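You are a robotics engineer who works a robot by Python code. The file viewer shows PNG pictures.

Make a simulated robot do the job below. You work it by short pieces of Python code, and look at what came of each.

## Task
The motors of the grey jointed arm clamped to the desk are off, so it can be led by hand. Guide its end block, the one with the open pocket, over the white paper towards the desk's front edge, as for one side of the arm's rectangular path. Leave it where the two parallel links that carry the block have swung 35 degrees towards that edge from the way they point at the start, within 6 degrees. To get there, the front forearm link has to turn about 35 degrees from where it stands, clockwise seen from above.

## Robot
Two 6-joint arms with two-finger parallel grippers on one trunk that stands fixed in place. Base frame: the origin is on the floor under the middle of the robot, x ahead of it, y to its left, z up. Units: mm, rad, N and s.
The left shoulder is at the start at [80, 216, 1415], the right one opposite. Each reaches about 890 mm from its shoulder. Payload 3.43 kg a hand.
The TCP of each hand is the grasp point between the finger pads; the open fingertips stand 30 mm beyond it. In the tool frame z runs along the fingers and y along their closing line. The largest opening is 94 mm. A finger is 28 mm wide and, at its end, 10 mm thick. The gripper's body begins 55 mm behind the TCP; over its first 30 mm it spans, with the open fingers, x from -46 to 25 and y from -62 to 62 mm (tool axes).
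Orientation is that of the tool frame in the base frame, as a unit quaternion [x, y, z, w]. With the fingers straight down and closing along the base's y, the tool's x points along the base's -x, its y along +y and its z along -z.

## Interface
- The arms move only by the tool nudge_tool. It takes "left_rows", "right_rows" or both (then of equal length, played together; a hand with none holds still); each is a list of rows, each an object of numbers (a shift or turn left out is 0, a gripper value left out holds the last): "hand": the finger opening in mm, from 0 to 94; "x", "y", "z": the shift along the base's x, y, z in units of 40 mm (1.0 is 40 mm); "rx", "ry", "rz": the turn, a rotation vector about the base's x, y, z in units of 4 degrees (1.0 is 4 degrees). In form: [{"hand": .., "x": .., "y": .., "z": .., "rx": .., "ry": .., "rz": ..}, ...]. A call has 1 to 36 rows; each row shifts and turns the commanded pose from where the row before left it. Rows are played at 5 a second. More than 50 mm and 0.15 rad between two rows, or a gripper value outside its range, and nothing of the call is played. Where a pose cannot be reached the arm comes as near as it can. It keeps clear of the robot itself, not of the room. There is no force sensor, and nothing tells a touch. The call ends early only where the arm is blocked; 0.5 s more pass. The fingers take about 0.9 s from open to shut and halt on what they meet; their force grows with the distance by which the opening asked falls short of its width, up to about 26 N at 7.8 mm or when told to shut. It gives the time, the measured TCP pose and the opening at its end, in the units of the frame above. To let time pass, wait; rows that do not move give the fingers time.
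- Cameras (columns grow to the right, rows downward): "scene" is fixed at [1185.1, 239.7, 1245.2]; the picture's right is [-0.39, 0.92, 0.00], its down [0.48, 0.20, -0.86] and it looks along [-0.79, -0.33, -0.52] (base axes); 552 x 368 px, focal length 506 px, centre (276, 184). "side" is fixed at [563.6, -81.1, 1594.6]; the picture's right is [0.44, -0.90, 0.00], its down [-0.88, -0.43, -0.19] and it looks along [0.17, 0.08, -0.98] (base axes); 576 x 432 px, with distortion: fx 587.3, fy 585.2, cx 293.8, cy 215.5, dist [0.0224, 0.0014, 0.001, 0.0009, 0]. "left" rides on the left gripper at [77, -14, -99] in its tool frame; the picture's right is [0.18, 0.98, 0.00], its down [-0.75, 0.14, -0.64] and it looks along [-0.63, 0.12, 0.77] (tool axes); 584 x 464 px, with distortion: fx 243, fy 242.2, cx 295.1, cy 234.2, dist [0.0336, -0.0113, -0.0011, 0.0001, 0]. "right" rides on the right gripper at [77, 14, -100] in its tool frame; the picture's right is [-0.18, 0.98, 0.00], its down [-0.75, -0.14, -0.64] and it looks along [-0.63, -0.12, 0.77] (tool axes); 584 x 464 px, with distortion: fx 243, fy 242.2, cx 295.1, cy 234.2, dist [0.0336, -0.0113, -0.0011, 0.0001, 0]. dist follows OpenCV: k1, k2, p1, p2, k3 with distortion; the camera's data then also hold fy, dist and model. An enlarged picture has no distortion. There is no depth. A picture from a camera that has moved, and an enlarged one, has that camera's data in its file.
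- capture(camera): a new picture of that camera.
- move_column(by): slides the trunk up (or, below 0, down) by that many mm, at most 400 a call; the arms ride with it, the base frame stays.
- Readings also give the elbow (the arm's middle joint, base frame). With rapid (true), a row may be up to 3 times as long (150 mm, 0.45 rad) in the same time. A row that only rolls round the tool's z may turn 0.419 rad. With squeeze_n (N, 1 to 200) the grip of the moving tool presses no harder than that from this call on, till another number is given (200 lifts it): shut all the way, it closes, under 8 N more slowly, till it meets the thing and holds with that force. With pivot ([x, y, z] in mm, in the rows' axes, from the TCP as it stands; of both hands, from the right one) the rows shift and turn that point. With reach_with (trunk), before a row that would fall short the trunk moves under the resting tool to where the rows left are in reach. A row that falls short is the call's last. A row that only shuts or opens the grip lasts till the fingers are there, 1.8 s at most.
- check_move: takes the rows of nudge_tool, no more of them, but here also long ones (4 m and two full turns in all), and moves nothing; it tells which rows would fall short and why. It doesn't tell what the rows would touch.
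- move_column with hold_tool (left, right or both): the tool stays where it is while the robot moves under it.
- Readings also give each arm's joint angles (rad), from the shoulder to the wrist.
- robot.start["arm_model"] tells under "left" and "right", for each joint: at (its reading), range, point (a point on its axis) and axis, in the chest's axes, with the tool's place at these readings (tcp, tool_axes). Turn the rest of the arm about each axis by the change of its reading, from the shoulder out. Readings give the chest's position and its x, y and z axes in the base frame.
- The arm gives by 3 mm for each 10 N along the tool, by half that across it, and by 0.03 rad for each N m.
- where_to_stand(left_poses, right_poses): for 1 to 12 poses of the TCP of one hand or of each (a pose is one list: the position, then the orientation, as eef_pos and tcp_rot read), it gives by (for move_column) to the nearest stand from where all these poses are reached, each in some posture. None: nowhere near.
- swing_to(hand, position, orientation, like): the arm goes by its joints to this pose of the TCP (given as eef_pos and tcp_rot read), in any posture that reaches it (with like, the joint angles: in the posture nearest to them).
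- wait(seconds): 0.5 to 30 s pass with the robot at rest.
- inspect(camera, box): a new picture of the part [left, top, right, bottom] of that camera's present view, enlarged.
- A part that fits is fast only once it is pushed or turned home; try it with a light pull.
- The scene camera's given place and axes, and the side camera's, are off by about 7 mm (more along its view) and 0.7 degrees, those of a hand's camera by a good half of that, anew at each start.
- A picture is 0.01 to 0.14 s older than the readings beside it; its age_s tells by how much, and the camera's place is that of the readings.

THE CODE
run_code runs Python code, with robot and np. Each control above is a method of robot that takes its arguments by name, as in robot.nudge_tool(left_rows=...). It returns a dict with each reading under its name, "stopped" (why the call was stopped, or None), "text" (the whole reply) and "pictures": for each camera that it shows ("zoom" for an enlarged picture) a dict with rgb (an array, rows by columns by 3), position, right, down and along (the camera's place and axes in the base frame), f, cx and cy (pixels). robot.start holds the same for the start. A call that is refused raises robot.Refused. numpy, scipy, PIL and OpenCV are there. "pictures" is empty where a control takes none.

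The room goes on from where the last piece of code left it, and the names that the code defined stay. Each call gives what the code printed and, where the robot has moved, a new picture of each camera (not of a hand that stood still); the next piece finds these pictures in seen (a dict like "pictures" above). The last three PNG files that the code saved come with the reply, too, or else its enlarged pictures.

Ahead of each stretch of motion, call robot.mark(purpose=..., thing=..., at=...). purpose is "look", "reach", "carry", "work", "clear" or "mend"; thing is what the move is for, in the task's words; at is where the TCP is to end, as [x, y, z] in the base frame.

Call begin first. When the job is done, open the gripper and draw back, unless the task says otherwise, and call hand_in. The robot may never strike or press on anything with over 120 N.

Request:
begin()

```text
The code runs in /workdir/runs/start0.
time: 0.0
left_eef_pos: [618.9, 161.5, 1035.3]
left_tcp_rot: [0.0, 1.0, 0.001, 0.0]
left_width: 93.9
left_joint angles: [-0.101, 0.607, 0.0, 1.403, 0.0, -2.011, 0.101]
left_elbow: [317.7, 192.5, 1140.2]
right_eef_pos: [574.0, -245.3, 910.3]
right_tcp_rot: [0.0, 1.0, 0.0, 0.001]
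right_width: 94.2
right_joint angles: [0.063, 0.403, 0.0, 1.344, 0.0, -1.747, -0.063]
right_elbow: [256.4, -226.4, 1099.4]
trunk travel left (down, up): [-747.0, 93.0]
chest position: [-0.1, 0.4, 1415.1]
chest axes: [[1.0, 0.0, -0.0003], [0.0, 1.0, 0.0], [0.0003, 0.0, 1.0]]
at 0 s; pictures: scene, right, left, side
```

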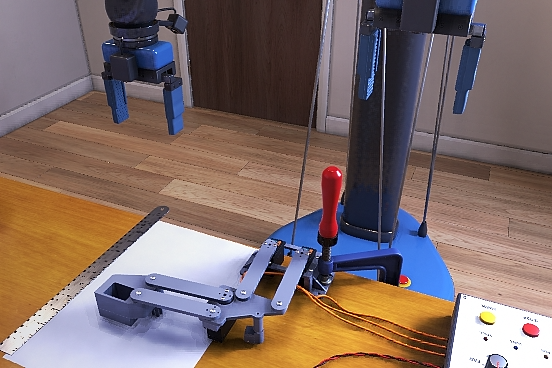

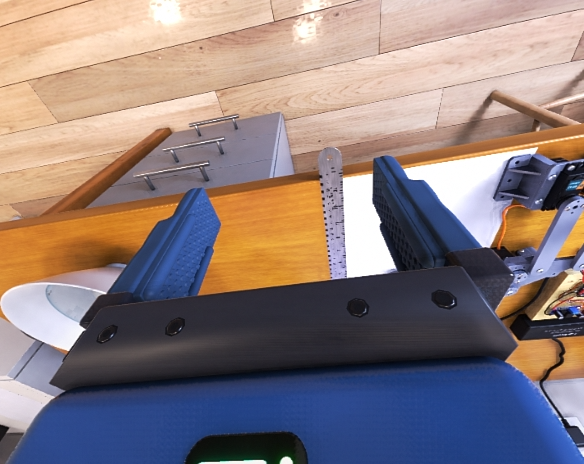

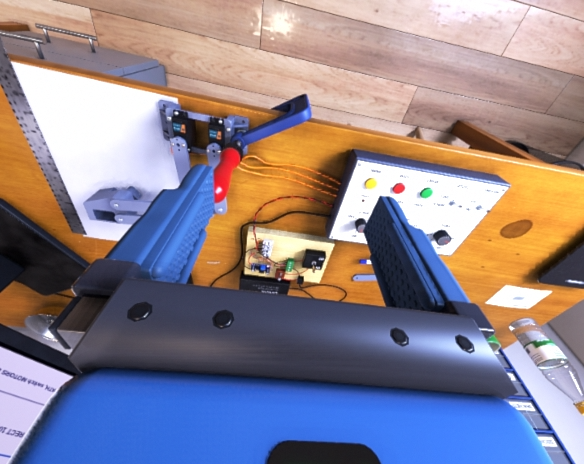

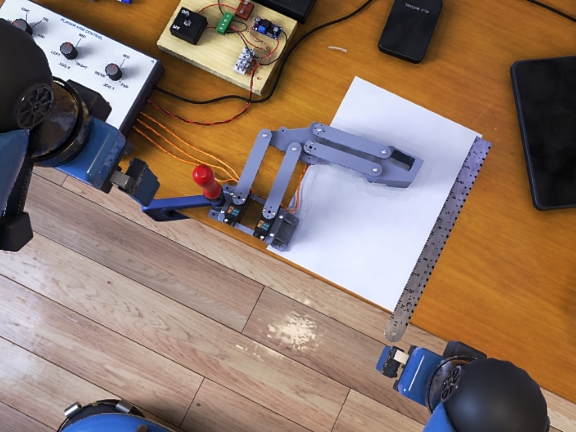

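```python
import pprint
print({k:v for k,v in robot.start.items() if k not in('pictures',)})
for k,p in robot.start['pictures'].items():
    print(k,{a:b for a,b in p.items() if a!='rgb'})
z1=robot.inspect(camera='side',box=[200,100,440,280])
z2=robot.inspect(camera='scene',box=[80,210,350,368])
print(z1['text'])
print({a:b for a,b in z1['pictures']['zoom'].items() if a!='rgb'}, z1['pictures']['zoom']['rgb'].shape)
```

```text
{'stopped': None, 'text': 'time: 0.0\nleft_eef_pos: [618.9, 161.5, 1035.3]\nleft_tcp_rot: [0.0, 1.0, 0.001, 0.0]\nleft_width: 93.9\nleft_joint angles: [-0.101, 0.607, 0.0, 1.403, 0.0, -2.011, 0.101]\nleft_elbow: [317.7, 192.5, 1140.2]\nright_eef_pos: [574.0, -245.3, 910.3]\nright_tcp_rot: [0.0, 1.0, 0.0, 0.001]\nright_width: 94.2\nright_joint angles: [0.063, 0.403, 0.0, 1.344, 0.0, -1.747, -0.063]\nright_elbow: [256.4, -226.4, 1099.4]\ntrunk travel left (down, up): [-747.0, 93.0]\nchest position: [-0.1, 0.4, 1415.1]\nchest axes: [[1.0, 0.0, -0.0003], [0.0, 1.0, 0.0], [0.0003, 0.0, 1.0]]', 'time': 0.0, 'left_eef_pos': [618.9, 161.5, 1035.3], 'left_tcp_rot': [0.0, 1.0, 0.001, 0.0], 'left_width': 93.9, 'left_joint angles': [-0.101, 0.607, 0.0, 1.403, 0.0, -2.011, 0.101], 'left_elbow': [317.7, 192.5, 1140.2], 'right_eef_pos': [574.0, -245.3, 910.3], 'right_tcp_rot': [0.0, 1.0, 0.0, 0.001], 'right_width': 94.2, 'right_joint angles': [0.063, 0.403, 0.0, 1.344, 0.0, -1.747, -0.063], 'right_elbow': [256.4, -226.4, 1099.4], 'trunk travel left (down, up)': [-747.0, 93.0], 'chest position': [-0.1, 0.4, 1415.1], 'chest axes': [[1.0, 0.0, -0.0003], [0.0, 1.0, 0.0], [0.0003, 0.0, 1.0]], 'arm_model': {'left': {'at': [-0.10175, 0.60807, 0.0, 1.40377, 0.0, -2.0101, 0.10193], 'range': [[-1.8675, 1.8675], [-1.15192, 2.16421], [0.0, 0.0], [0.03491, 2.56563], [-2.86234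, 2.86234], [-2.00713, 2.00713], [-3.00197, 3.00197]], 'point': [[79.6, 215.7, 102.1], [79.6, 215.7, 0.2], [141.4, 209.3, -89.0], [315.8, 191.5, -276.1], [423.0, 180.6, -266.1], [617.2, 160.7, -173.9], [617.4, 160.7, -243.9]], 'axis': [[-0.0003, 0.0, 1.0], [-0.1016, -0.9948, 0.0], [0.0, 0.0, 0.0], [-0.1016, -0.9948, 0.0], [-0.8995, 0.0919, -0.4271], [-0.1016, -0.9948, 0.0], [-0.002, 0.0002, 1.0]], 'slides': [False, False, False, False, False, False, False], 'tcp': [617.6, 160.7, -378.9], 'tool_axes': [[-1.0, -0.0001, -0.002], [-0.0001, 1.0, -0.0002], [0.002, -0.0002, -1.0]]}, 'right': {'at': [0.06213, 0.40265, 0.0, 1.34408, 0.0, -1.74673, -0.06196], 'range': [[-1.8675, 1.8675], [-1.15192, 2.16421], [0.0, 0.0], [0.03491, 2.56563], [-2.86234, 2.86234], [-2.00713, 2.00713], [-3.00197, 3.00197]], 'point': [[79.6, -215.6, 102.1], [79.6, -215.6, 0.2], [122.1, -218.2, -99.8], [255.4, -226.5, -318.7], [361.8, -233.1, -337.3], [573.9, -246.3, -299.4], [574.0, -246.3, -369.4]], 'axis': [[0.0003, 0.0, -1.0], [-0.062, -0.9981, 0.0], [0.0, 0.0, 0.0], [-0.062, -0.9981, 0.0], [0.9826, -0.061, 0.1754], [-0.062, -0.9981, 0.0001], [0.0004, -0.0001, -1.0]], 'slides': [False, False, False, False, False, False, False], 'tcp': [574.0, -246.3, -504.4], 'tool_axes': [[-1.0, 0.0001, -0.0004], [0.0001, 1.0, -0.0001], [0.0004, -0.0001, -1.0]]}}}
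scene {'position': array([1185.1,  239.7, 1245.2]), 'right': array([-0.3908,  0.9205,  0.    ]), 'down': array([ 0.4772,  0.2026, -0.8551]), 'along': array([-0.7871, -0.3342, -0.5184]), 'f': 505.5, 'cx': 276.0, 'cy': 184.0, 'age_s': 0.047}
right {'position': array([ 496.3, -231.7, 1009.7]), 'right': array([1.843e-01, 9.829e-01, 7.000e-04]), 'down': array([ 0.7529, -0.1417,  0.6427]), 'along': array([ 0.6318, -0.1179, -0.7661]), 'f': 243.0, 'cx': 295.1, 'cy': 234.2, 'fy': 242.2, 'dist': array([ 0.0336, -0.0113, -0.0011,  0.0001,  0.    ]), 'model': 'radial', 'age_s': 0.038}
left {'position': array([ 540.3,  145.5, 1133.6]), 'right': array([-1.835e-01,  9.830e-01, -1.000e-04]), 'down': array([0.7526, 0.1405, 0.6433]), 'along': array([ 0.6325,  0.118 , -0.7655]), 'f': 243.0, 'cx': 295.1, 'cy': 234.2, 'fy': 242.2, 'dist': array([ 0.0336, -0.0113, -0.0011,  0.0001,  0.    ]), 'model': 'radial', 'age_s': 0.022}
side {'position': array([ 563.6,  -81.1, 1594.6]), 'right': array([ 0.4378, -0.8991,  0.    ]), 'down': array([-0.8835, -0.4302, -0.1854]), 'along': array([ 0.1667,  0.0812, -0.9827]), 'f': 587.3, 'cx': 293.8, 'cy': 215.5, 'fy': 585.2, 'dist': array([0.0224, 0.0014, 0.001 , 0.0009, 0.    ]), 'model': 'radial', 'age_s': 0.039}
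2.40 times; it has an f, cx and cy of its own
{'position': array([ 563.6,  -81.1, 1594.6]), 'right': array([ 0.4378, -0.8991,  0.    ]), 'down': array([-0.8835, -0.4302, -0.1854]), 'along': array([ 0.1667,  0.0812, -0.9827]), 'f': 1411.2, 'cx': 225.3, 'cy': 279.1, 'age_s': 0.039} (435, 576, 3)
at 0 s; pictures: 002_zoom.png, 003_zoom.png
```

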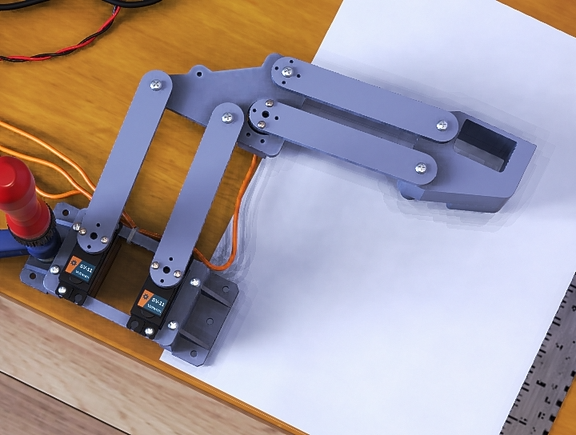

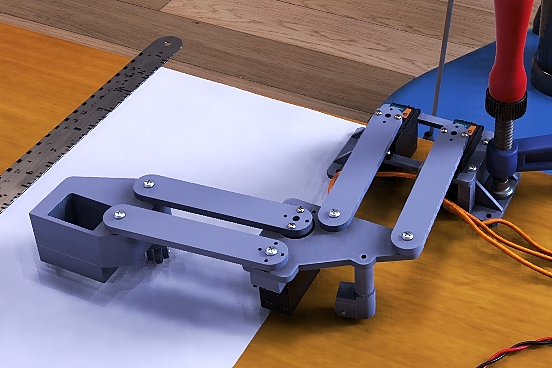

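```python
from PIL import Image
def Z(cam,box,name=None,scale=1):
    z=robot.inspect(camera=cam,box=box)['pictures']['zoom']
    if name:
        im=Image.fromarray(z['rgb'])
        im=im.resize((im.width*scale,im.height*scale),Image.LANCZOS)
        im.save(name)
    z['scale']=scale
    return z
zs=Z('side',[345,125,441,197],'a.png',2)
zc=Z('scene',[88,265,180,335],'b.png',2)
zl=Z('left',[70,160,170,240],'c.png',2)
for z in (zs,zc,zl): print(z['rgb'].shape,z['f'],z['cx'],z['cy'])
```

```text
(435, 576, 3) 3534.6 -308.0 546.5
(368, 552, 3) 2657.7 1022.5 -425.8
(462, 584, 3) 1412.0 1292.8 427.4
at 0 s; pictures: a.png, b.png, c.png
```

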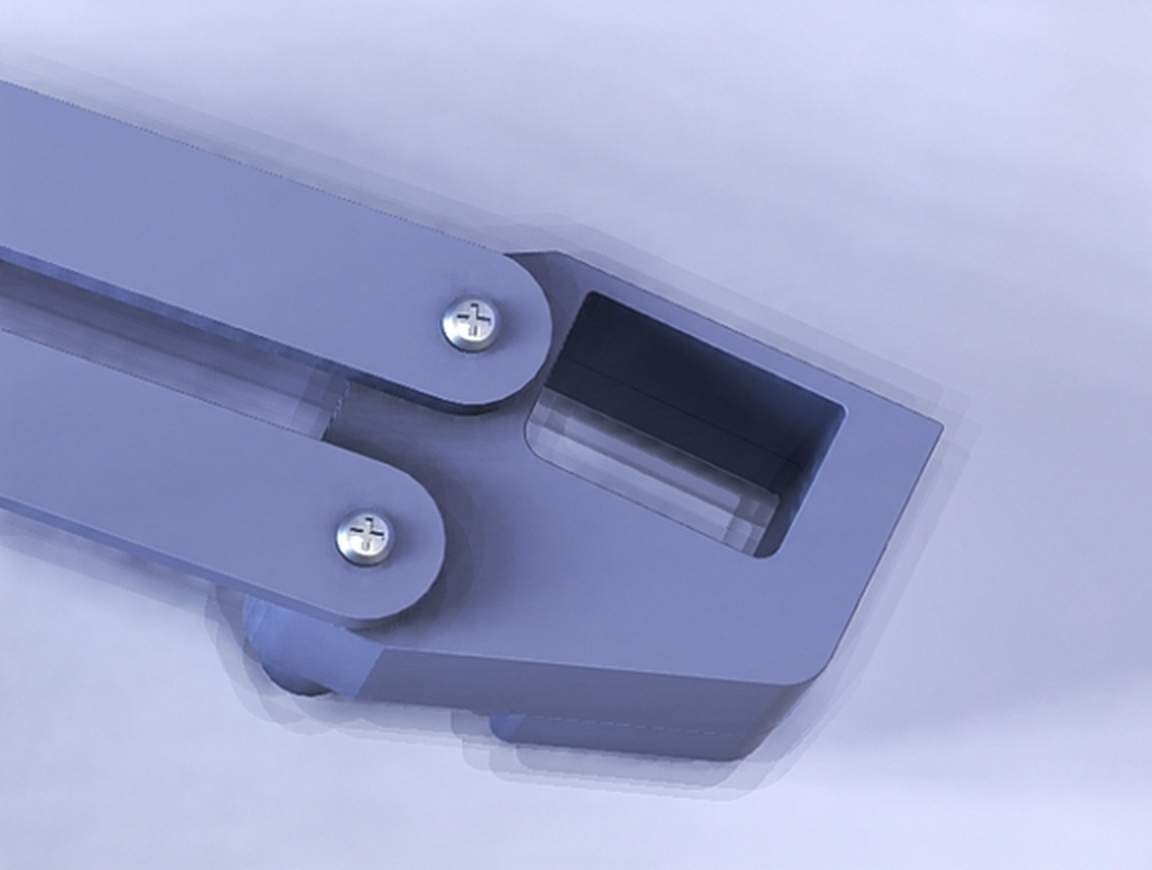

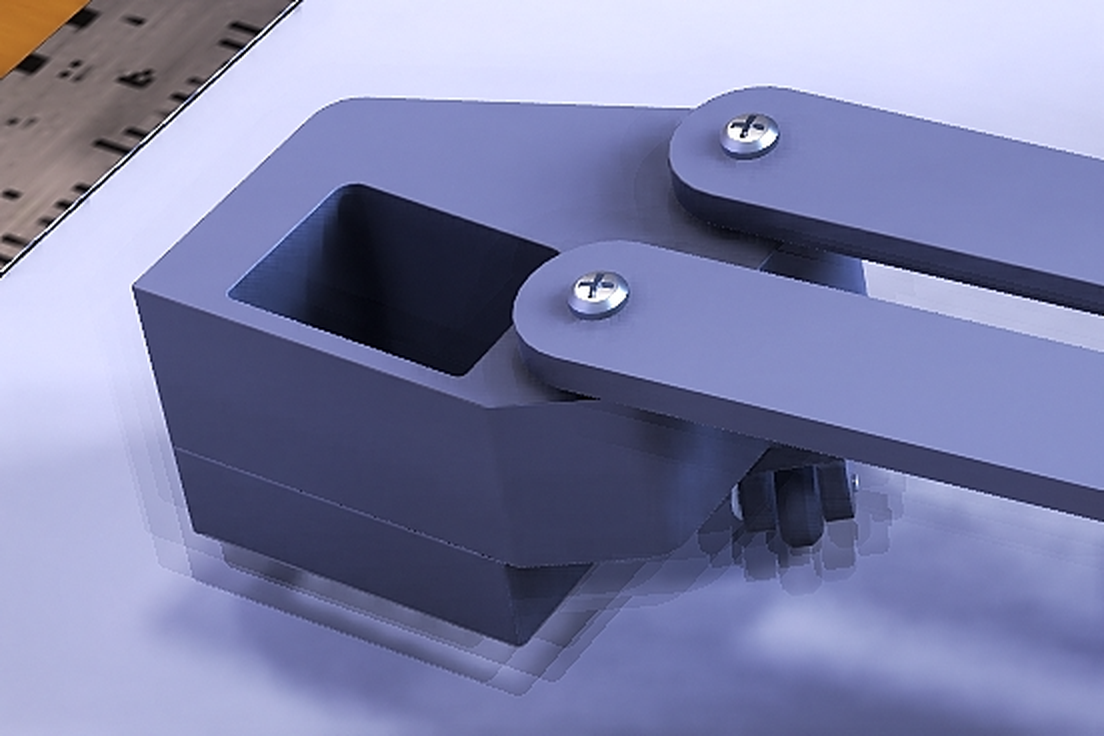

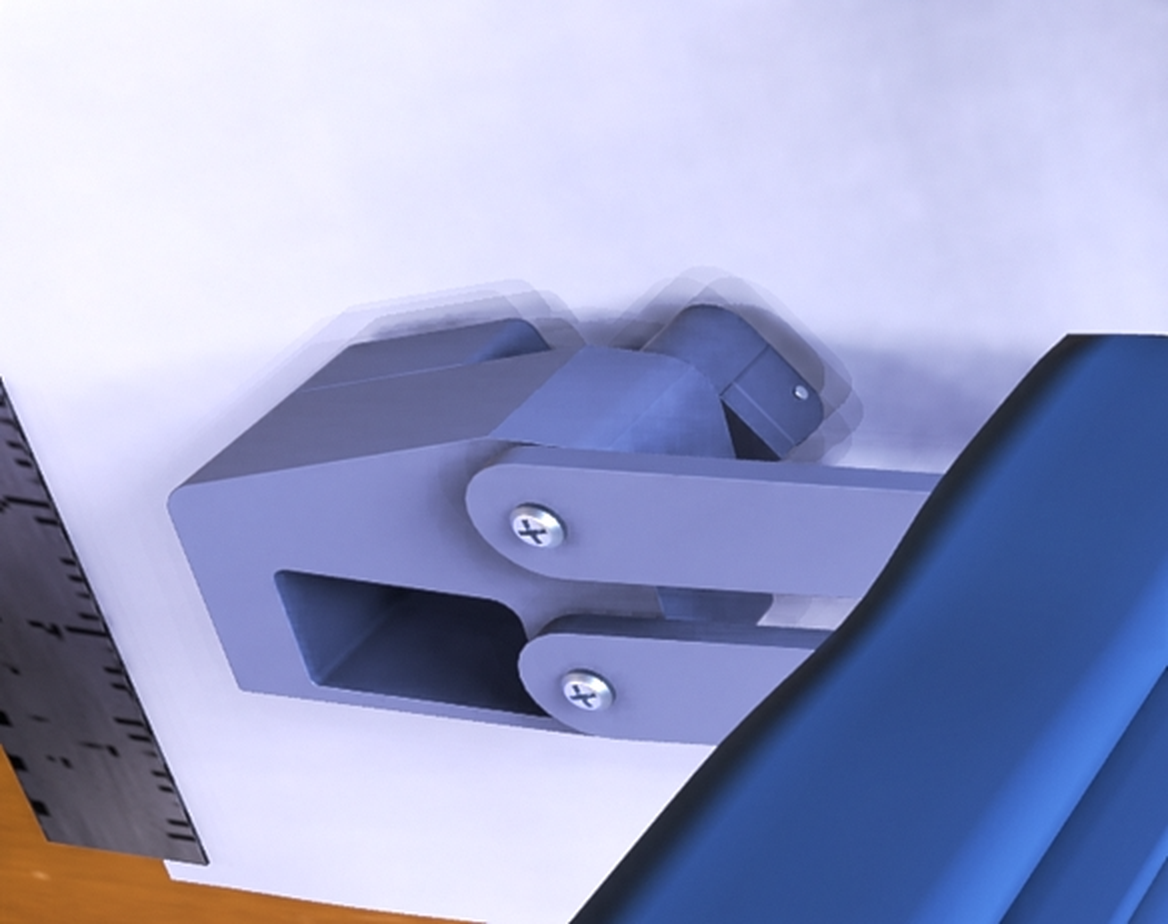

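```python
zs2=Z('side',[250,108,346,180],'a.png',2)
zc2=Z('scene',[195,270,300,340],'b.png',2)
zs3=Z('side',[208,180,304,252],'c.png',2)
```

```text
at 0 s; pictures: a.png, b.png, c.png
```

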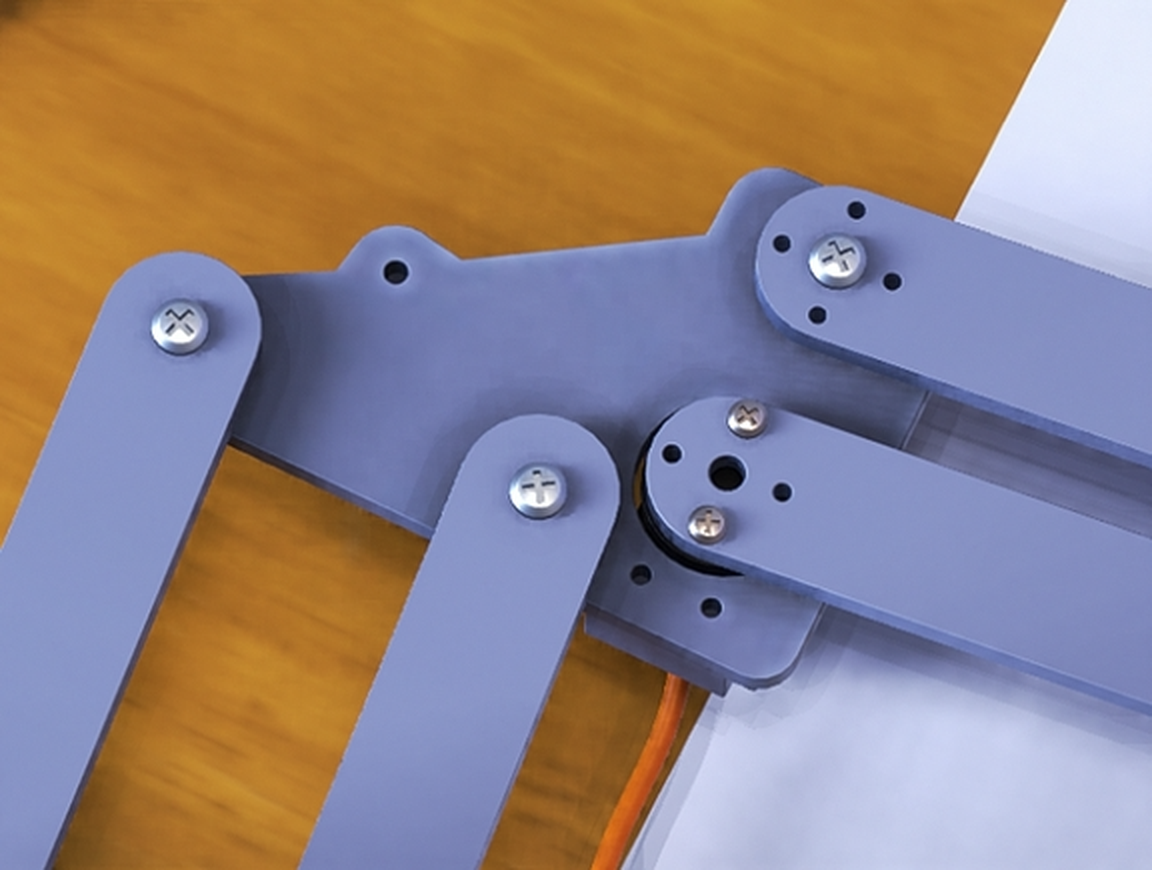

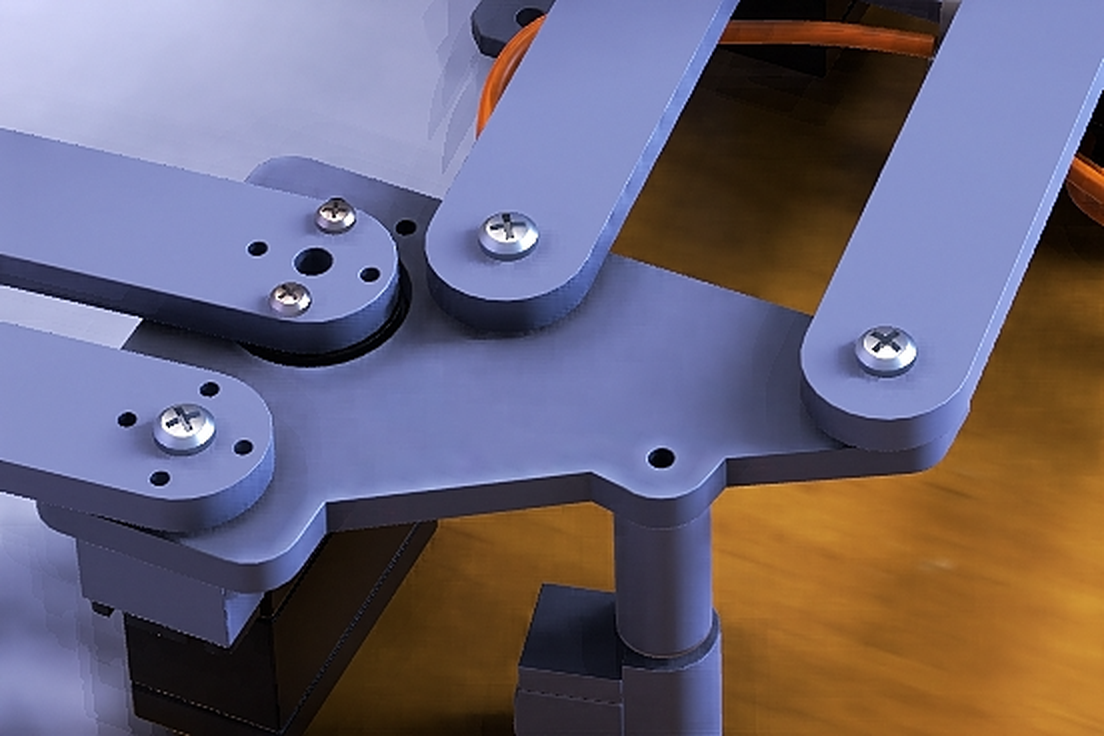

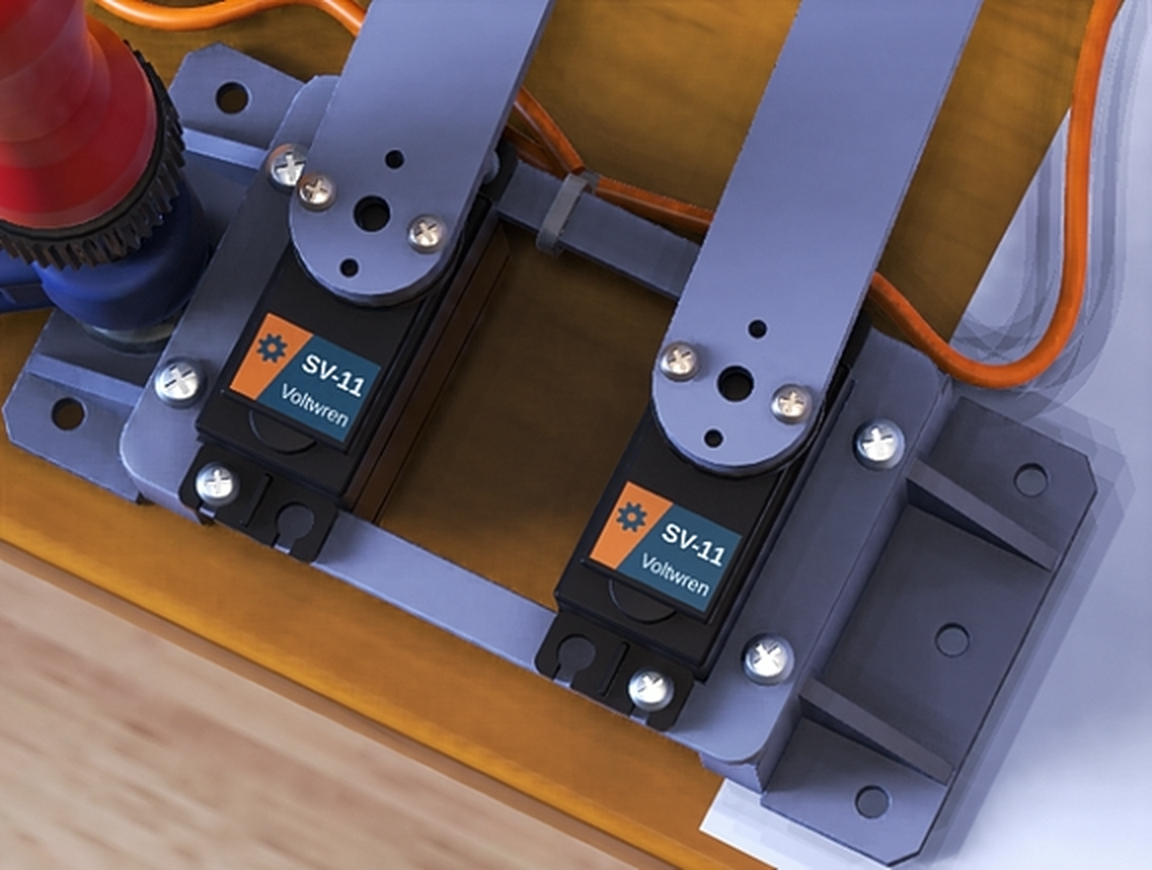

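```python
zc3=Z('scene',[235,225,340,295],'d.png',2)
zr=Z('right',[470,130,584,300],'e.png',2)
zl2=Z('left',[140,85,260,180],'f.png',2)
```

```text
at 0 s; pictures: d.png, e.png, f.png
```

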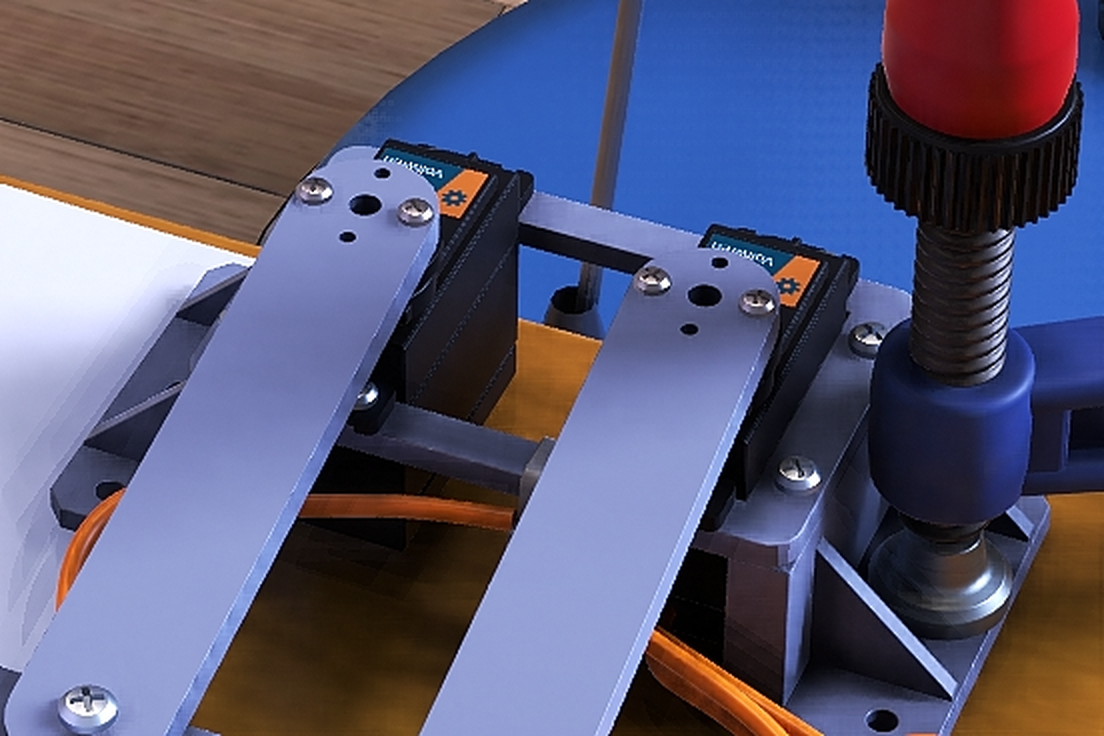

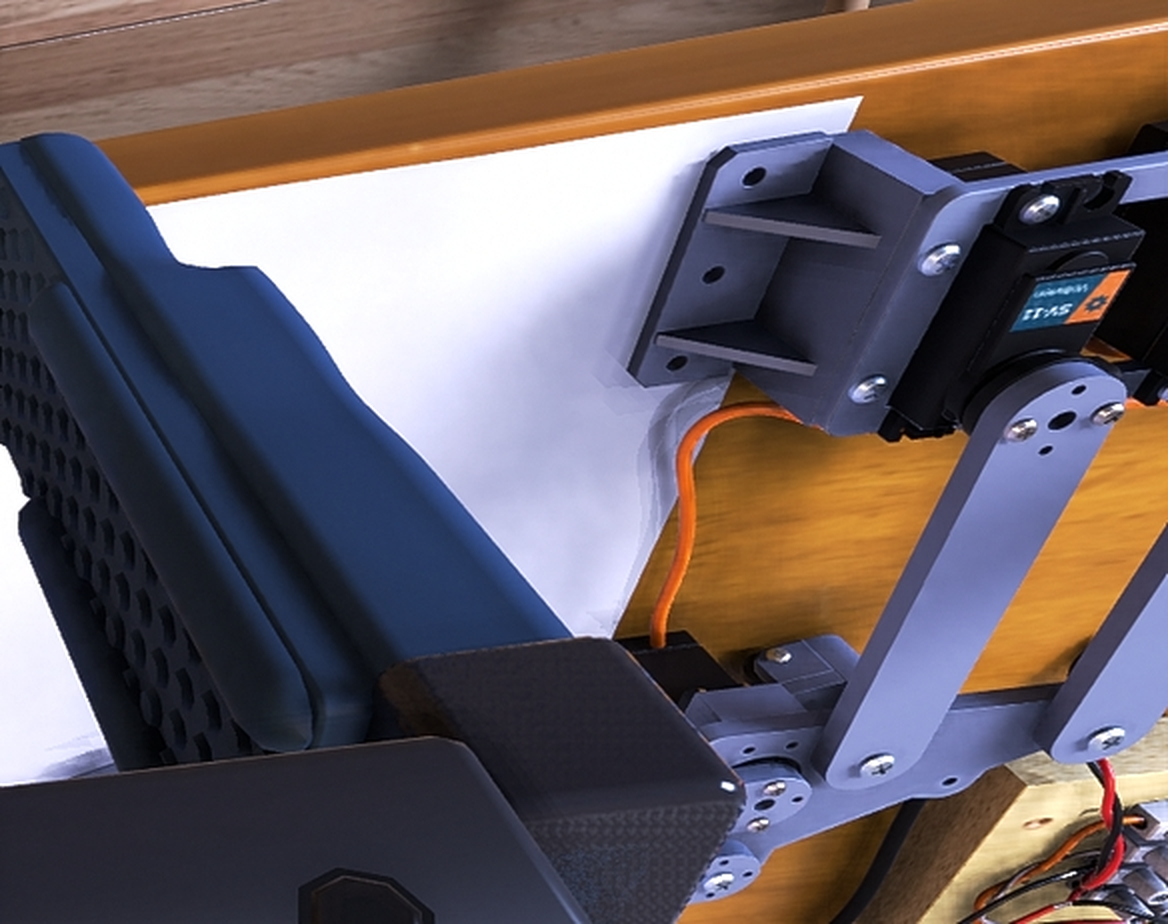

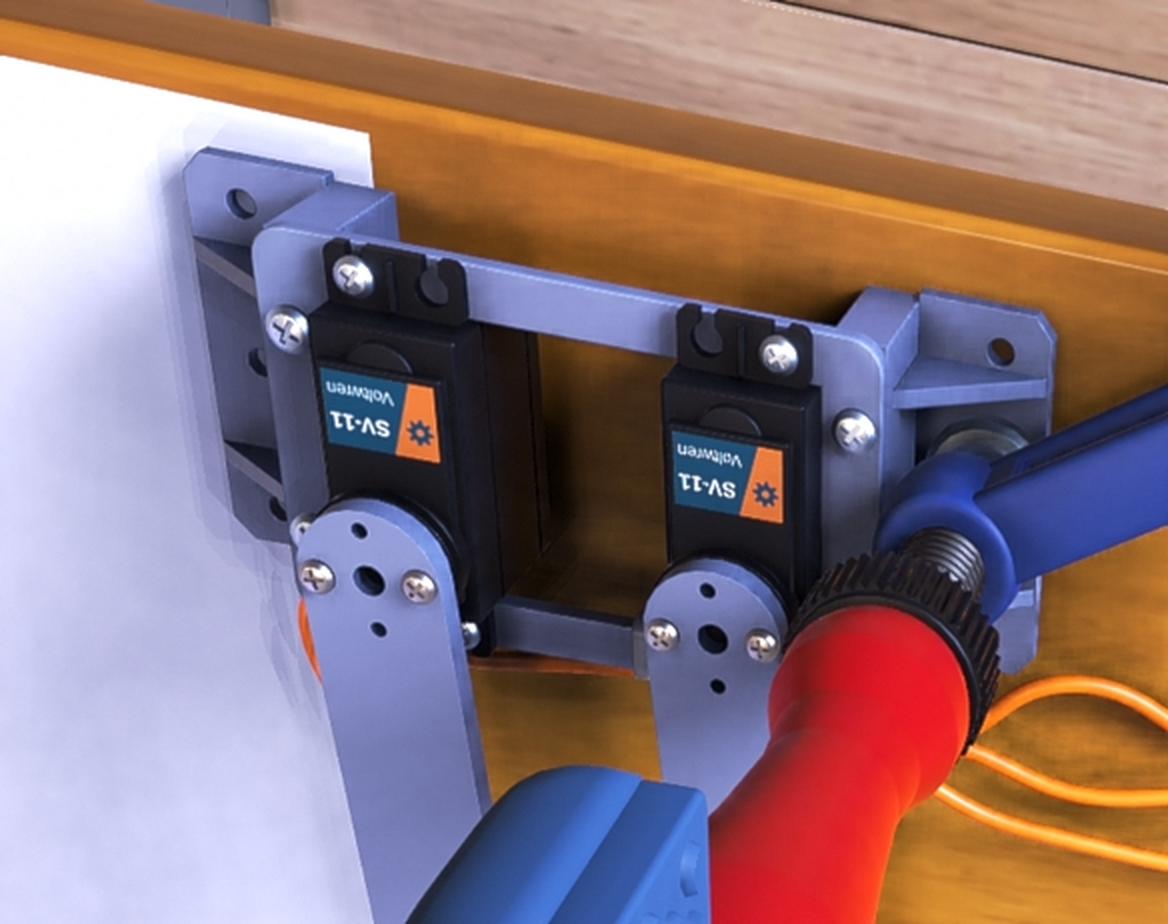

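```python
from scipy.optimize import least_squares
from scipy.spatial.transform import Rotation as Rot
np.set_printoptions(precision=1,suppress=True)
views={'zs':(zs,'side'),'zs2':(zs2,'side'),'zs3':(zs3,'side'),'zc':(zc,'scene'),'zc2':(zc2,'scene'),'zc3':(zc3,'scene'),'zl':(zl,'left'),'zl2':(zl2,'left'),'zr':(zr,'right')}
obs={
'S1':{'zs3':(735,384),'zc3':(365,204),'zr':(1063,420),'zl2':(368,580)},
'S2':{'zs3':(371,213),'zc3':(704,295),'zl2':(712,638)},
'E1':{'zs2':(539,486),'zc2':(508,229),'zr':(880,765)},
'E2':{'zs2':(180,321),'zc2':(886,343),'zr':(1110,739)},
'F1':{'zs2':(727,473),'zc2':(313,261),'zr':(765,804)},
'F2':{'zs2':(838,257),'zc2':(184,421),'zr':(720,882)},
'B1':{'zs':(366,535),'zc':(749,128),'zl':(533,530)},
'B2':{'zs':(473,319),'zc':(597,287),'zl':(583,695)},
'C1':{'zs':(943,427),'zc':(133,288),'zl':(240,690)},
'C2':{'zs':(556,251),'zc':(487,407)},
'P':{'zs3':(699,829),'zr':(862,97),'zl2':(368,133)},
'H':{'zs2':(396,272),'zc2':(661,457),'zr':(949,781)},
'a':{'zs3':(768,657),'zr':(938,259),'zl2':(286,329)},
'b':{'zs3':(650,688),'zr':(1040,208),'zl2':(351,275)},
'c':{'zs3':(217,482),'zl2':(778,354)},
'd':{'zs3':(178,381),'zl2':(855,431),'zc3':(868,335)},
'e':{'zs3':(872,801),'zr':(754,176),'zl2':(241,203)},
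'C4':{'zs':(383,648),'zl':(490,436)},
}
cams=['side','scene','left','right']
def cam_of(z,d=None):
    R=np.array([z['right'],z['down'],z['along']]).T
    p=np.array(z['position'],float)
    if d is not None:
        p=p+d[:3]; R=Rot.from_rotvec(d[3:]).as_matrix()@R
    return p,R
def proj(z,X,d=None):
    p,R=cam_of(z,d); c=R.T@(np.array(X)-p); s=z.get('scale',1)
    return np.array([z['f']*c[0]/c[2]+z['cx'],z['f']*c[1]/c[2]+z['cy']])*s
def ray(z,uv,d=None):
    p,R=cam_of(z,d); s=z.get('scale',1)
    v=R@np.array([(uv[0]/s-z['cx'])/z['f'],(uv[1]/s-z['cy'])/z['f'],1]); return p,v/np.linalg.norm(v)
def tri(rays):
    A=np.zeros((3,3));b=np.zeros(3)
    for p,v in rays:
        M=np.eye(3)-np.outer(v,v);A+=M;b+=M@p
    return np.linalg.solve(A,b)
def onz(z,uv,h,d=None):
    p,v=ray(z,uv,d); return p+v*(h-p[2])/v[2]
names=list(obs)
X0=np.array([tri([ray(views[v][0],uv) for v,uv in obs[n].items()]) for n in names])
sig={'side':(4.5,0.007),'scene':(4.5,0.007),'left':(2.5,0.004),'right':(2.5,0.004)}
def res(x):
    D={c:x[6*i:6*i+6] for i,c in enumerate(cams)}; X=x[24:].reshape(-1,3); r=[]
    for n,P in zip(names,X):
        for v,uv in obs[n].items():
            r+=list((proj(views[v][0],P,D[views[v][1]])-uv)/2.0)
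    for c in cams: r+=list(D[c][:3]/sig[c][0])+list(D[c][3:]/sig[c][1])
    return np.array(r)
s=least_squares(res,np.r_[np.zeros(24),X0.ravel()],x_scale='jac')
D={c:s.x[6*i:6*i+6] for i,c in enumerate(cams)}; PT=dict(zip(names,s.x[24:].reshape(-1,3)))
print(s.cost,np.abs(s.fun).max())
for c in cams: print(c,D[c][:3],np.degrees(D[c][3:]))
for n,x0 in zip(names,X0): print(n,PT[n],x0)
def ang(a,b): v=b-a; return np.degrees(np.arctan2(v[1],v[0])),np.linalg.norm(v[:2])
for a,b in [('S1','E1'),('S2','E2'),('F1','B1'),('F2','B2'),('S1','S2'),('F1','F2'),('B1','B2'),('C2','C1')]: print(a,b,ang(PT[a],PT[b]))
```

```text
11.501488783508108 2.247860283782492
side [-3.8 -0.   5.9] [-0.1 -0.1 -0.1]
scene [ -1.3  -6.3 -10.1] [ 0.4 -0.2 -0.1]
left [-1.1  2.1  1. ] [0.  0.1 0.1]
right [ 2.6 -0.2  0.3] [-0.  -0.1  0. ]
S1 [685.8  15.4 804.6] [683.1  15.1 810.1]
S2 [685.5  62.1 804.4] [683.5  62.5 814.7]
E1 [783.3  23.3 805.6] [779.3  22.8 809.6]
E2 [783.   70.1 805.7] [779.1  69.7 809.4]
F1 [795.    4.3 804. ] [791.    3.8 808.1]
F2 [824.1   3.7 805.5] [820.    3.2 809.1]
B1 [804.8 -91.5 805.9] [801.5 -89.7 814.4]
B2 [833.9 -92.  805.9] [830.5 -90.5 813.9]
C1 [ 848.9 -147.2  798.2] [ 845.6 -145.2  806.2]
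C2 [848.6 -97.5 798.3] [846.1 -95.6 809. ]
P [643.1   1.3 750.9] [643.1   1.5 751.2]
H [801.9  51.  798.3] [798.1  50.6 802. ]
a [661.6  -0.2 783. ] [661.6  -0.  783.1]
b [652.   10.4 785.5] [652.   10.5 785.7]
c [651.6  67.  785.7] [652.   66.5 791.5]
d [660.7  77.  783.7] [659.3  77.3 794.6]
e [654.9 -16.3 754.6] [654.9 -16.1 754.8]
C4 [795.8 -99.  797.7] [794.2 -97.1 802.6]
S1 E1 (np.float64(4.624674981895495), np.float64(97.75750108882089))
S2 E2 (np.float64(4.690210705960174), np.float64(97.8287040066142))
F1 B1 (np.float64(-84.18467665308195), np.float64(96.25530327773235))
F2 B2 (np.float64(-84.12395804477073), np.float64(96.2431497585422))
S1 S2 (np.float64(90.44399540277746), np.float64(46.67599305480028))
F1 F2 (np.float64(-1.1198758208197126), np.float64(29.064306679537356))
B1 B2 (np.float64(-1.0718737105222447), np.float64(29.164089308143765))
C2 C1 (np.float64(-89.63243380234819), np.float64(49.74617411897709))
at 0 s; pictures: none, as the robot has not moved
```

```python
for n,uv in dict(C2=(556,251),C1=(943,427),nr=(826,672),nr2=(790,686),C4=(383,648),p1=(590,290),p2=(848,405),p3=(772,562),p4=(520,445)).items():
    print(n,onz(zs,uv,798,D['side']))
# vertical extents from scene camera on the far face x=848.8
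def onx(z,uv,x,d=None):
    p,v=ray(z,uv,d); return p+v*(x-p[0])/v[0]
for uv in [(133,288),(176,449),(194,530),(487,407),(508,565),(520,646)]:
    print(uv,onx(zc,uv,848.8,D['scene']))
for uv,h in [((358,698),776),((770,738),776),((500,738),764),((745,760),764)]:
    print(uv,onz(zs,uv,h,D['side']))
q1=Z('side',[100,140,260,260],'a.png',2)
q2=Z('scene',[290,150,440,310],'b.png',2)
q3=Z('left',[190,20,584,240],'c.png',2)
```

```text
C2 [848.6 -97.4 798. ]
C1 [ 848.9 -147.2  798. ]
nr [ 815.7 -146.7  798. ]
nr2 [ 812.3 -143.6  798. ]
C4 [795.7 -99.  798. ]
p1 [ 846. -103.  798.]
p2 [ 846.4 -136.1  798. ]
p3 [ 825.1 -135.7  798. ]
p4 [ 825.1 -103.3  798. ]
(133, 288) [ 848.8 -147.4  798. ]
(176, 449) [ 848.8 -146.9  772.3]
(194, 530) [ 848.8 -147.3  758.8]
(487, 407) [848.8 -97.4 798.6]
(508, 565) [848.8 -99.1 772.8]
(520, 646) [848.8 -99.8 759.2]
(358, 698) [795.2 -99.3 776. ]
(770, 738) [ 812.3 -145.8  776. ]
(500, 738) [ 801.6 -117.2  764. ]
(745, 760) [ 812.1 -145.1  764. ]
at 0 s; pictures: a.png, b.png, c.png
```

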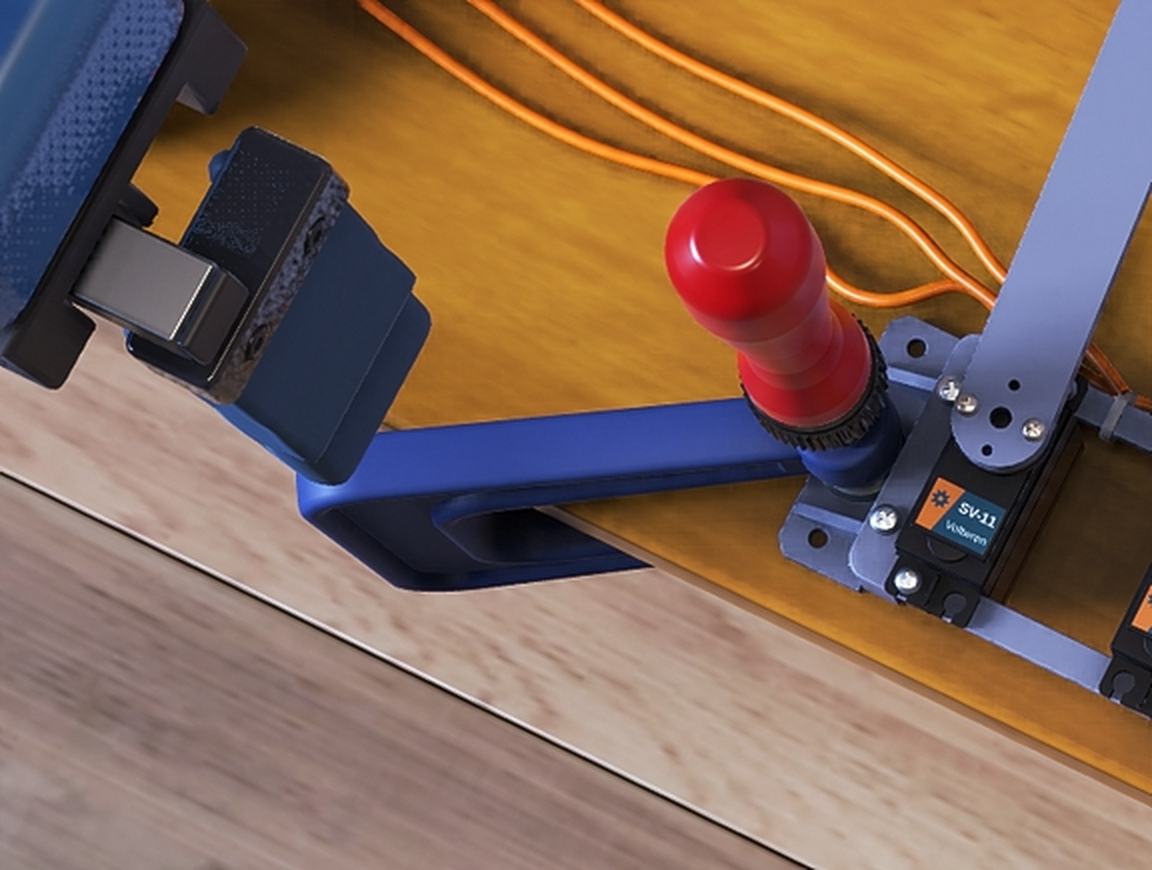

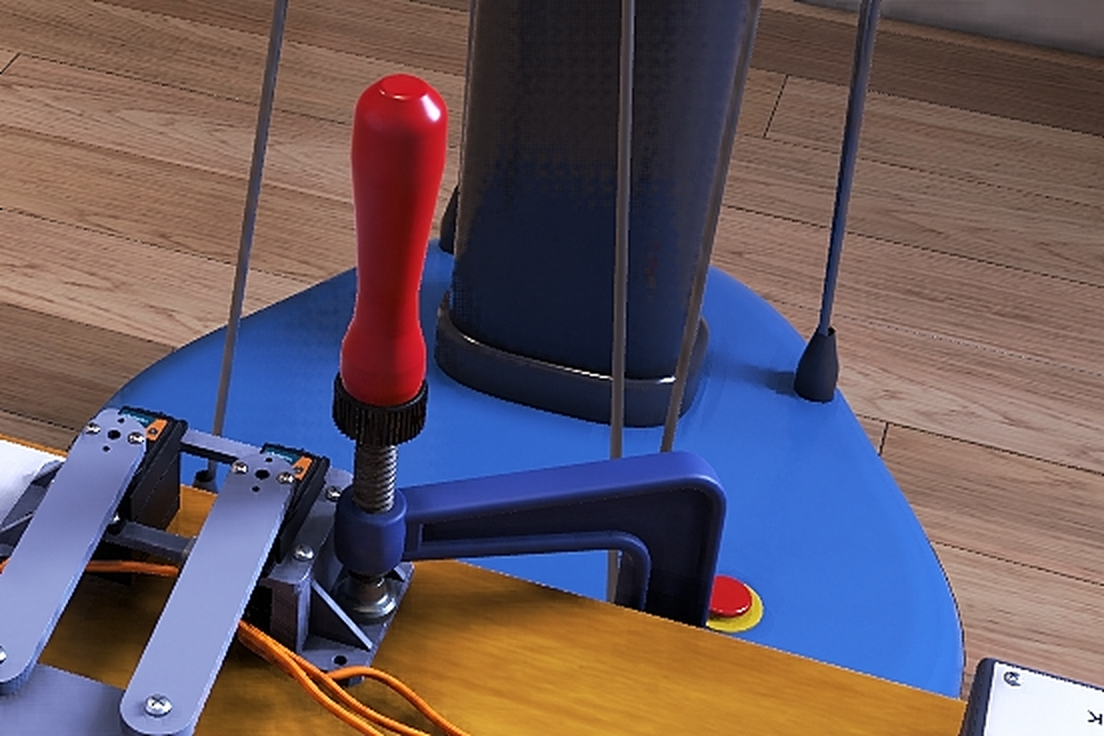

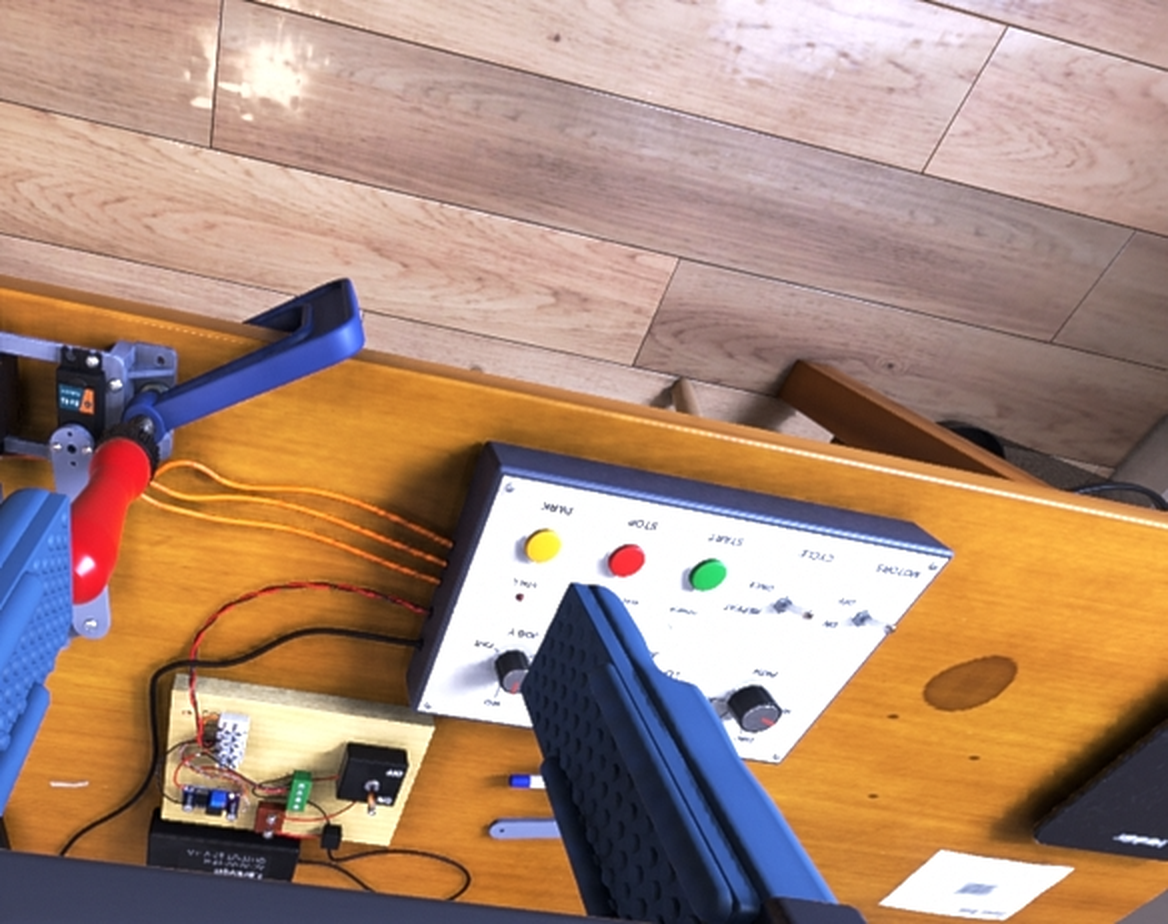

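```python
print('clamp corner',tri([ray(q1,(310,490),D['side']),ray(q2,(700,462),D['scene']),ray(q3,(352,330),D['left'])]))
print('handle top',tri([ray(q1,(726,232),D['side']),ray(q2,(403,87),D['scene'])]))
for uv in [(500,738),(745,760)]: print(onz(zs,uv,759,D['side']))
print('edge',onz(q1,(700,585),751,D['side']),onz(q1,(1150,790),751,D['side']))
AM=robot.start['arm_model']
def fk(side,q,chest_z=1415.1):
    m=AM[side]; T=np.eye(4)
    pts=[]
    for i in range(7):
        a=np.array(m['axis'][i],float); p=np.array(m['point'][i],float)
        pts.append((T@np.r_[p,1])[:3]+[0,0,chest_z])
        if np.linalg.norm(a)<.5: continue
        R=Rot.from_rotvec(a/np.linalg.norm(a)*(q[i]-m['at'][i])).as_matrix()
        Ti=np.eye(4);Ti[:3,:3]=R;Ti[:3,3]=p-R@p;T=T@Ti
    return (T@np.r_[m['tcp'],1])[:3]+[0,0,chest_z],T[:3,:3]@np.array(m['tool_axes']).T,pts
def ik(side,p,R,cz,q0=None):
    m=AM[side]; q0=np.array(m['at'] if q0 is None else q0)
    def r(q):
        P,Rr,_=fk(side,q,cz); return np.r_[P-p,200*Rot.from_matrix(Rr@R.T).as_rotvec(),q[2]]
    s=least_squares(r,q0); return s.x,np.linalg.norm(s.fun)
R0=Rot.from_quat([0,1,0,0]).as_matrix()
def Rg(a): return Rot.from_euler('y',-a,degrees=True).as_matrix()@Rot.from_euler('z',90,degrees=True).as_matrix()@R0
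np.set_printoptions(precision=2,suppress=True)
print(Rg(25))
for a in (22,25,28):
  for dz in (250,280,310,340):
    print(a,dz,*ik('right',np.array([818,-130,803.]),Rg(a),1415-dz))
print('stage',ik('right',np.array([745,-130,925.]),Rg(25),1415),ik('right',np.array([745,-130,925.]),Rg(25),1415-300))
print('end',ik('right',np.array([760,-120,803.]),Rg(25),1415-300))
print(robot.where_to_stand(right_poses=[[818,-130,803]+list(Rot.from_matrix(Rg(25)).as_quat())]))
```

```text
clamp corner [615.8 177.5 793.8]
handle top [673.1  92.6 934. ]
[ 803.  -117.4  759. ]
[ 813.6 -145.5  759. ]
edge [636.1 110.8 751. ] [638.5   9.7 751. ]
[[-0.   -0.91  0.42]
 [-1.    0.    0.  ]
 [-0.   -0.42 -0.91]]
22 250 [-0.13  1.21 -0.    0.22 -0.06 -1.04 -1.42] 3.801102690248078
22 280 [-0.13  1.19  0.    0.37 -0.05 -1.18 -1.43] 4.860306635819468e-13
22 310 [-0.13  1.16  0.    0.52 -0.05 -1.3  -1.44] 3.7486628972283976e-13
22 340 [-0.13  1.17 -0.    0.59 -0.05 -1.38 -1.44] 4.11492428960277e-13
25 250 [-0.13  1.11 -0.    0.42 -0.06 -1.1  -1.42] 2.084199739366149e-13
25 280 [-0.13  1.08  0.    0.57 -0.06 -1.22 -1.43] 1.2966980763937192e-13
25 310 [-0.13  1.09  0.    0.66 -0.06 -1.31 -1.44] 2.3636680749493025e-13
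25 340 [-0.13  1.11  0.    0.72 -0.06 -1.39 -1.44] 3.6155018848881507e-13
28 250 [-0.13  1.03 -0.    0.58 -0.07 -1.12 -1.42] 3.956576056214016e-13
28 280 [-0.13  1.02  0.    0.69 -0.07 -1.22 -1.43] 3.482830880741836e-13
28 310 [-0.13  1.03  0.    0.76 -0.06 -1.31 -1.44] 3.411842429987074e-11
28 340 [-0.13  1.05 -0.    0.81 -0.06 -1.38 -1.44] 6.726232139600165e-12
stage (array([-0.15,  0.74,  0.  ,  0.76, -0.07, -1.06, -1.4 ]), np.float64(4.716241669606108e-13)) (array([-0.15,  0.95, -0.  ,  1.31, -0.06, -1.83, -1.45]), np.float64(2.3639265264086173e-13))
end (array([-0.16,  0.84, -0.  ,  1.13, -0.07, -1.54, -1.42]), np.float64(3.478627546895686e-13))
{'stopped': None, 'text': 'by: None', 'by': None, 'pictures': {}}
at 0 s; pictures: scene, side
```

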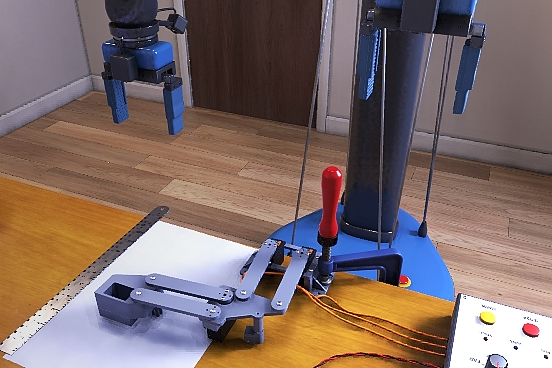

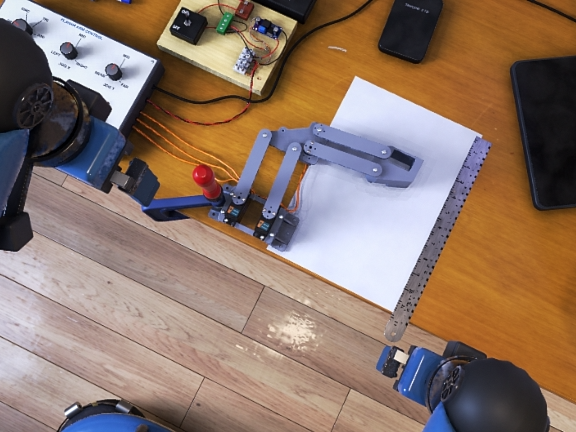

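```python
def quat(R): return [float(v) for v in Rot.from_matrix(R).as_quat()]
for a in (25,28,30,32,35,40,45,50):
    r=robot.where_to_stand(right_poses=[[818,-130,803]+quat(Rg(a))])
    print(a,r['text'])
for x in (760,780,790,800,810):
    r=robot.where_to_stand(right_poses=[[x,-130,803]+quat(Rg(25))])
    print(x,r['text'])
def row(dp,dR=None,hand=None):
    r={'x':float(dp[0]/40),'y':float(dp[1]/40),'z':float(dp[2]/40)}
    if dR is not None:
        v=np.degrees(Rot.from_matrix(dR).as_rotvec())/4; r.update(rx=float(v[0]),ry=float(v[1]),rz=float(v[2]))
    if hand is not None: r['hand']=float(hand)
    return r
p0=np.array(robot.start['right_eef_pos']);Rr0=Rot.from_quat(robot.start['right_tcp_rot']).as_matrix()
ps=np.array([745,-130,925.])
r=robot.check_move(right_rows=[row(ps-p0,Rg(25)@Rr0.T),row(np.array([818,-130,803.])-ps)])
print(r['text'])
```

```text
25 by: None
28 by: -400.0
30 by: -400.0
32 by: -400.0
35 by: -400.0
40 by: -400.0
45 by: -400.0
50 by: -400.0
760 by: -400.0
780 by: -400.0
790 by: -400.0
800 by: -400.0
810 by: -400.0
right hand would fall short: row 2 (row 2: the arm is stretched; short by 113.0 mm and 0.0 rad; the last pose is in reach with the trunk moved by -250.0 mm; with reach_with the robot looks for a place from which the rows are in reach)
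at 0 s; pictures: scene, side
```

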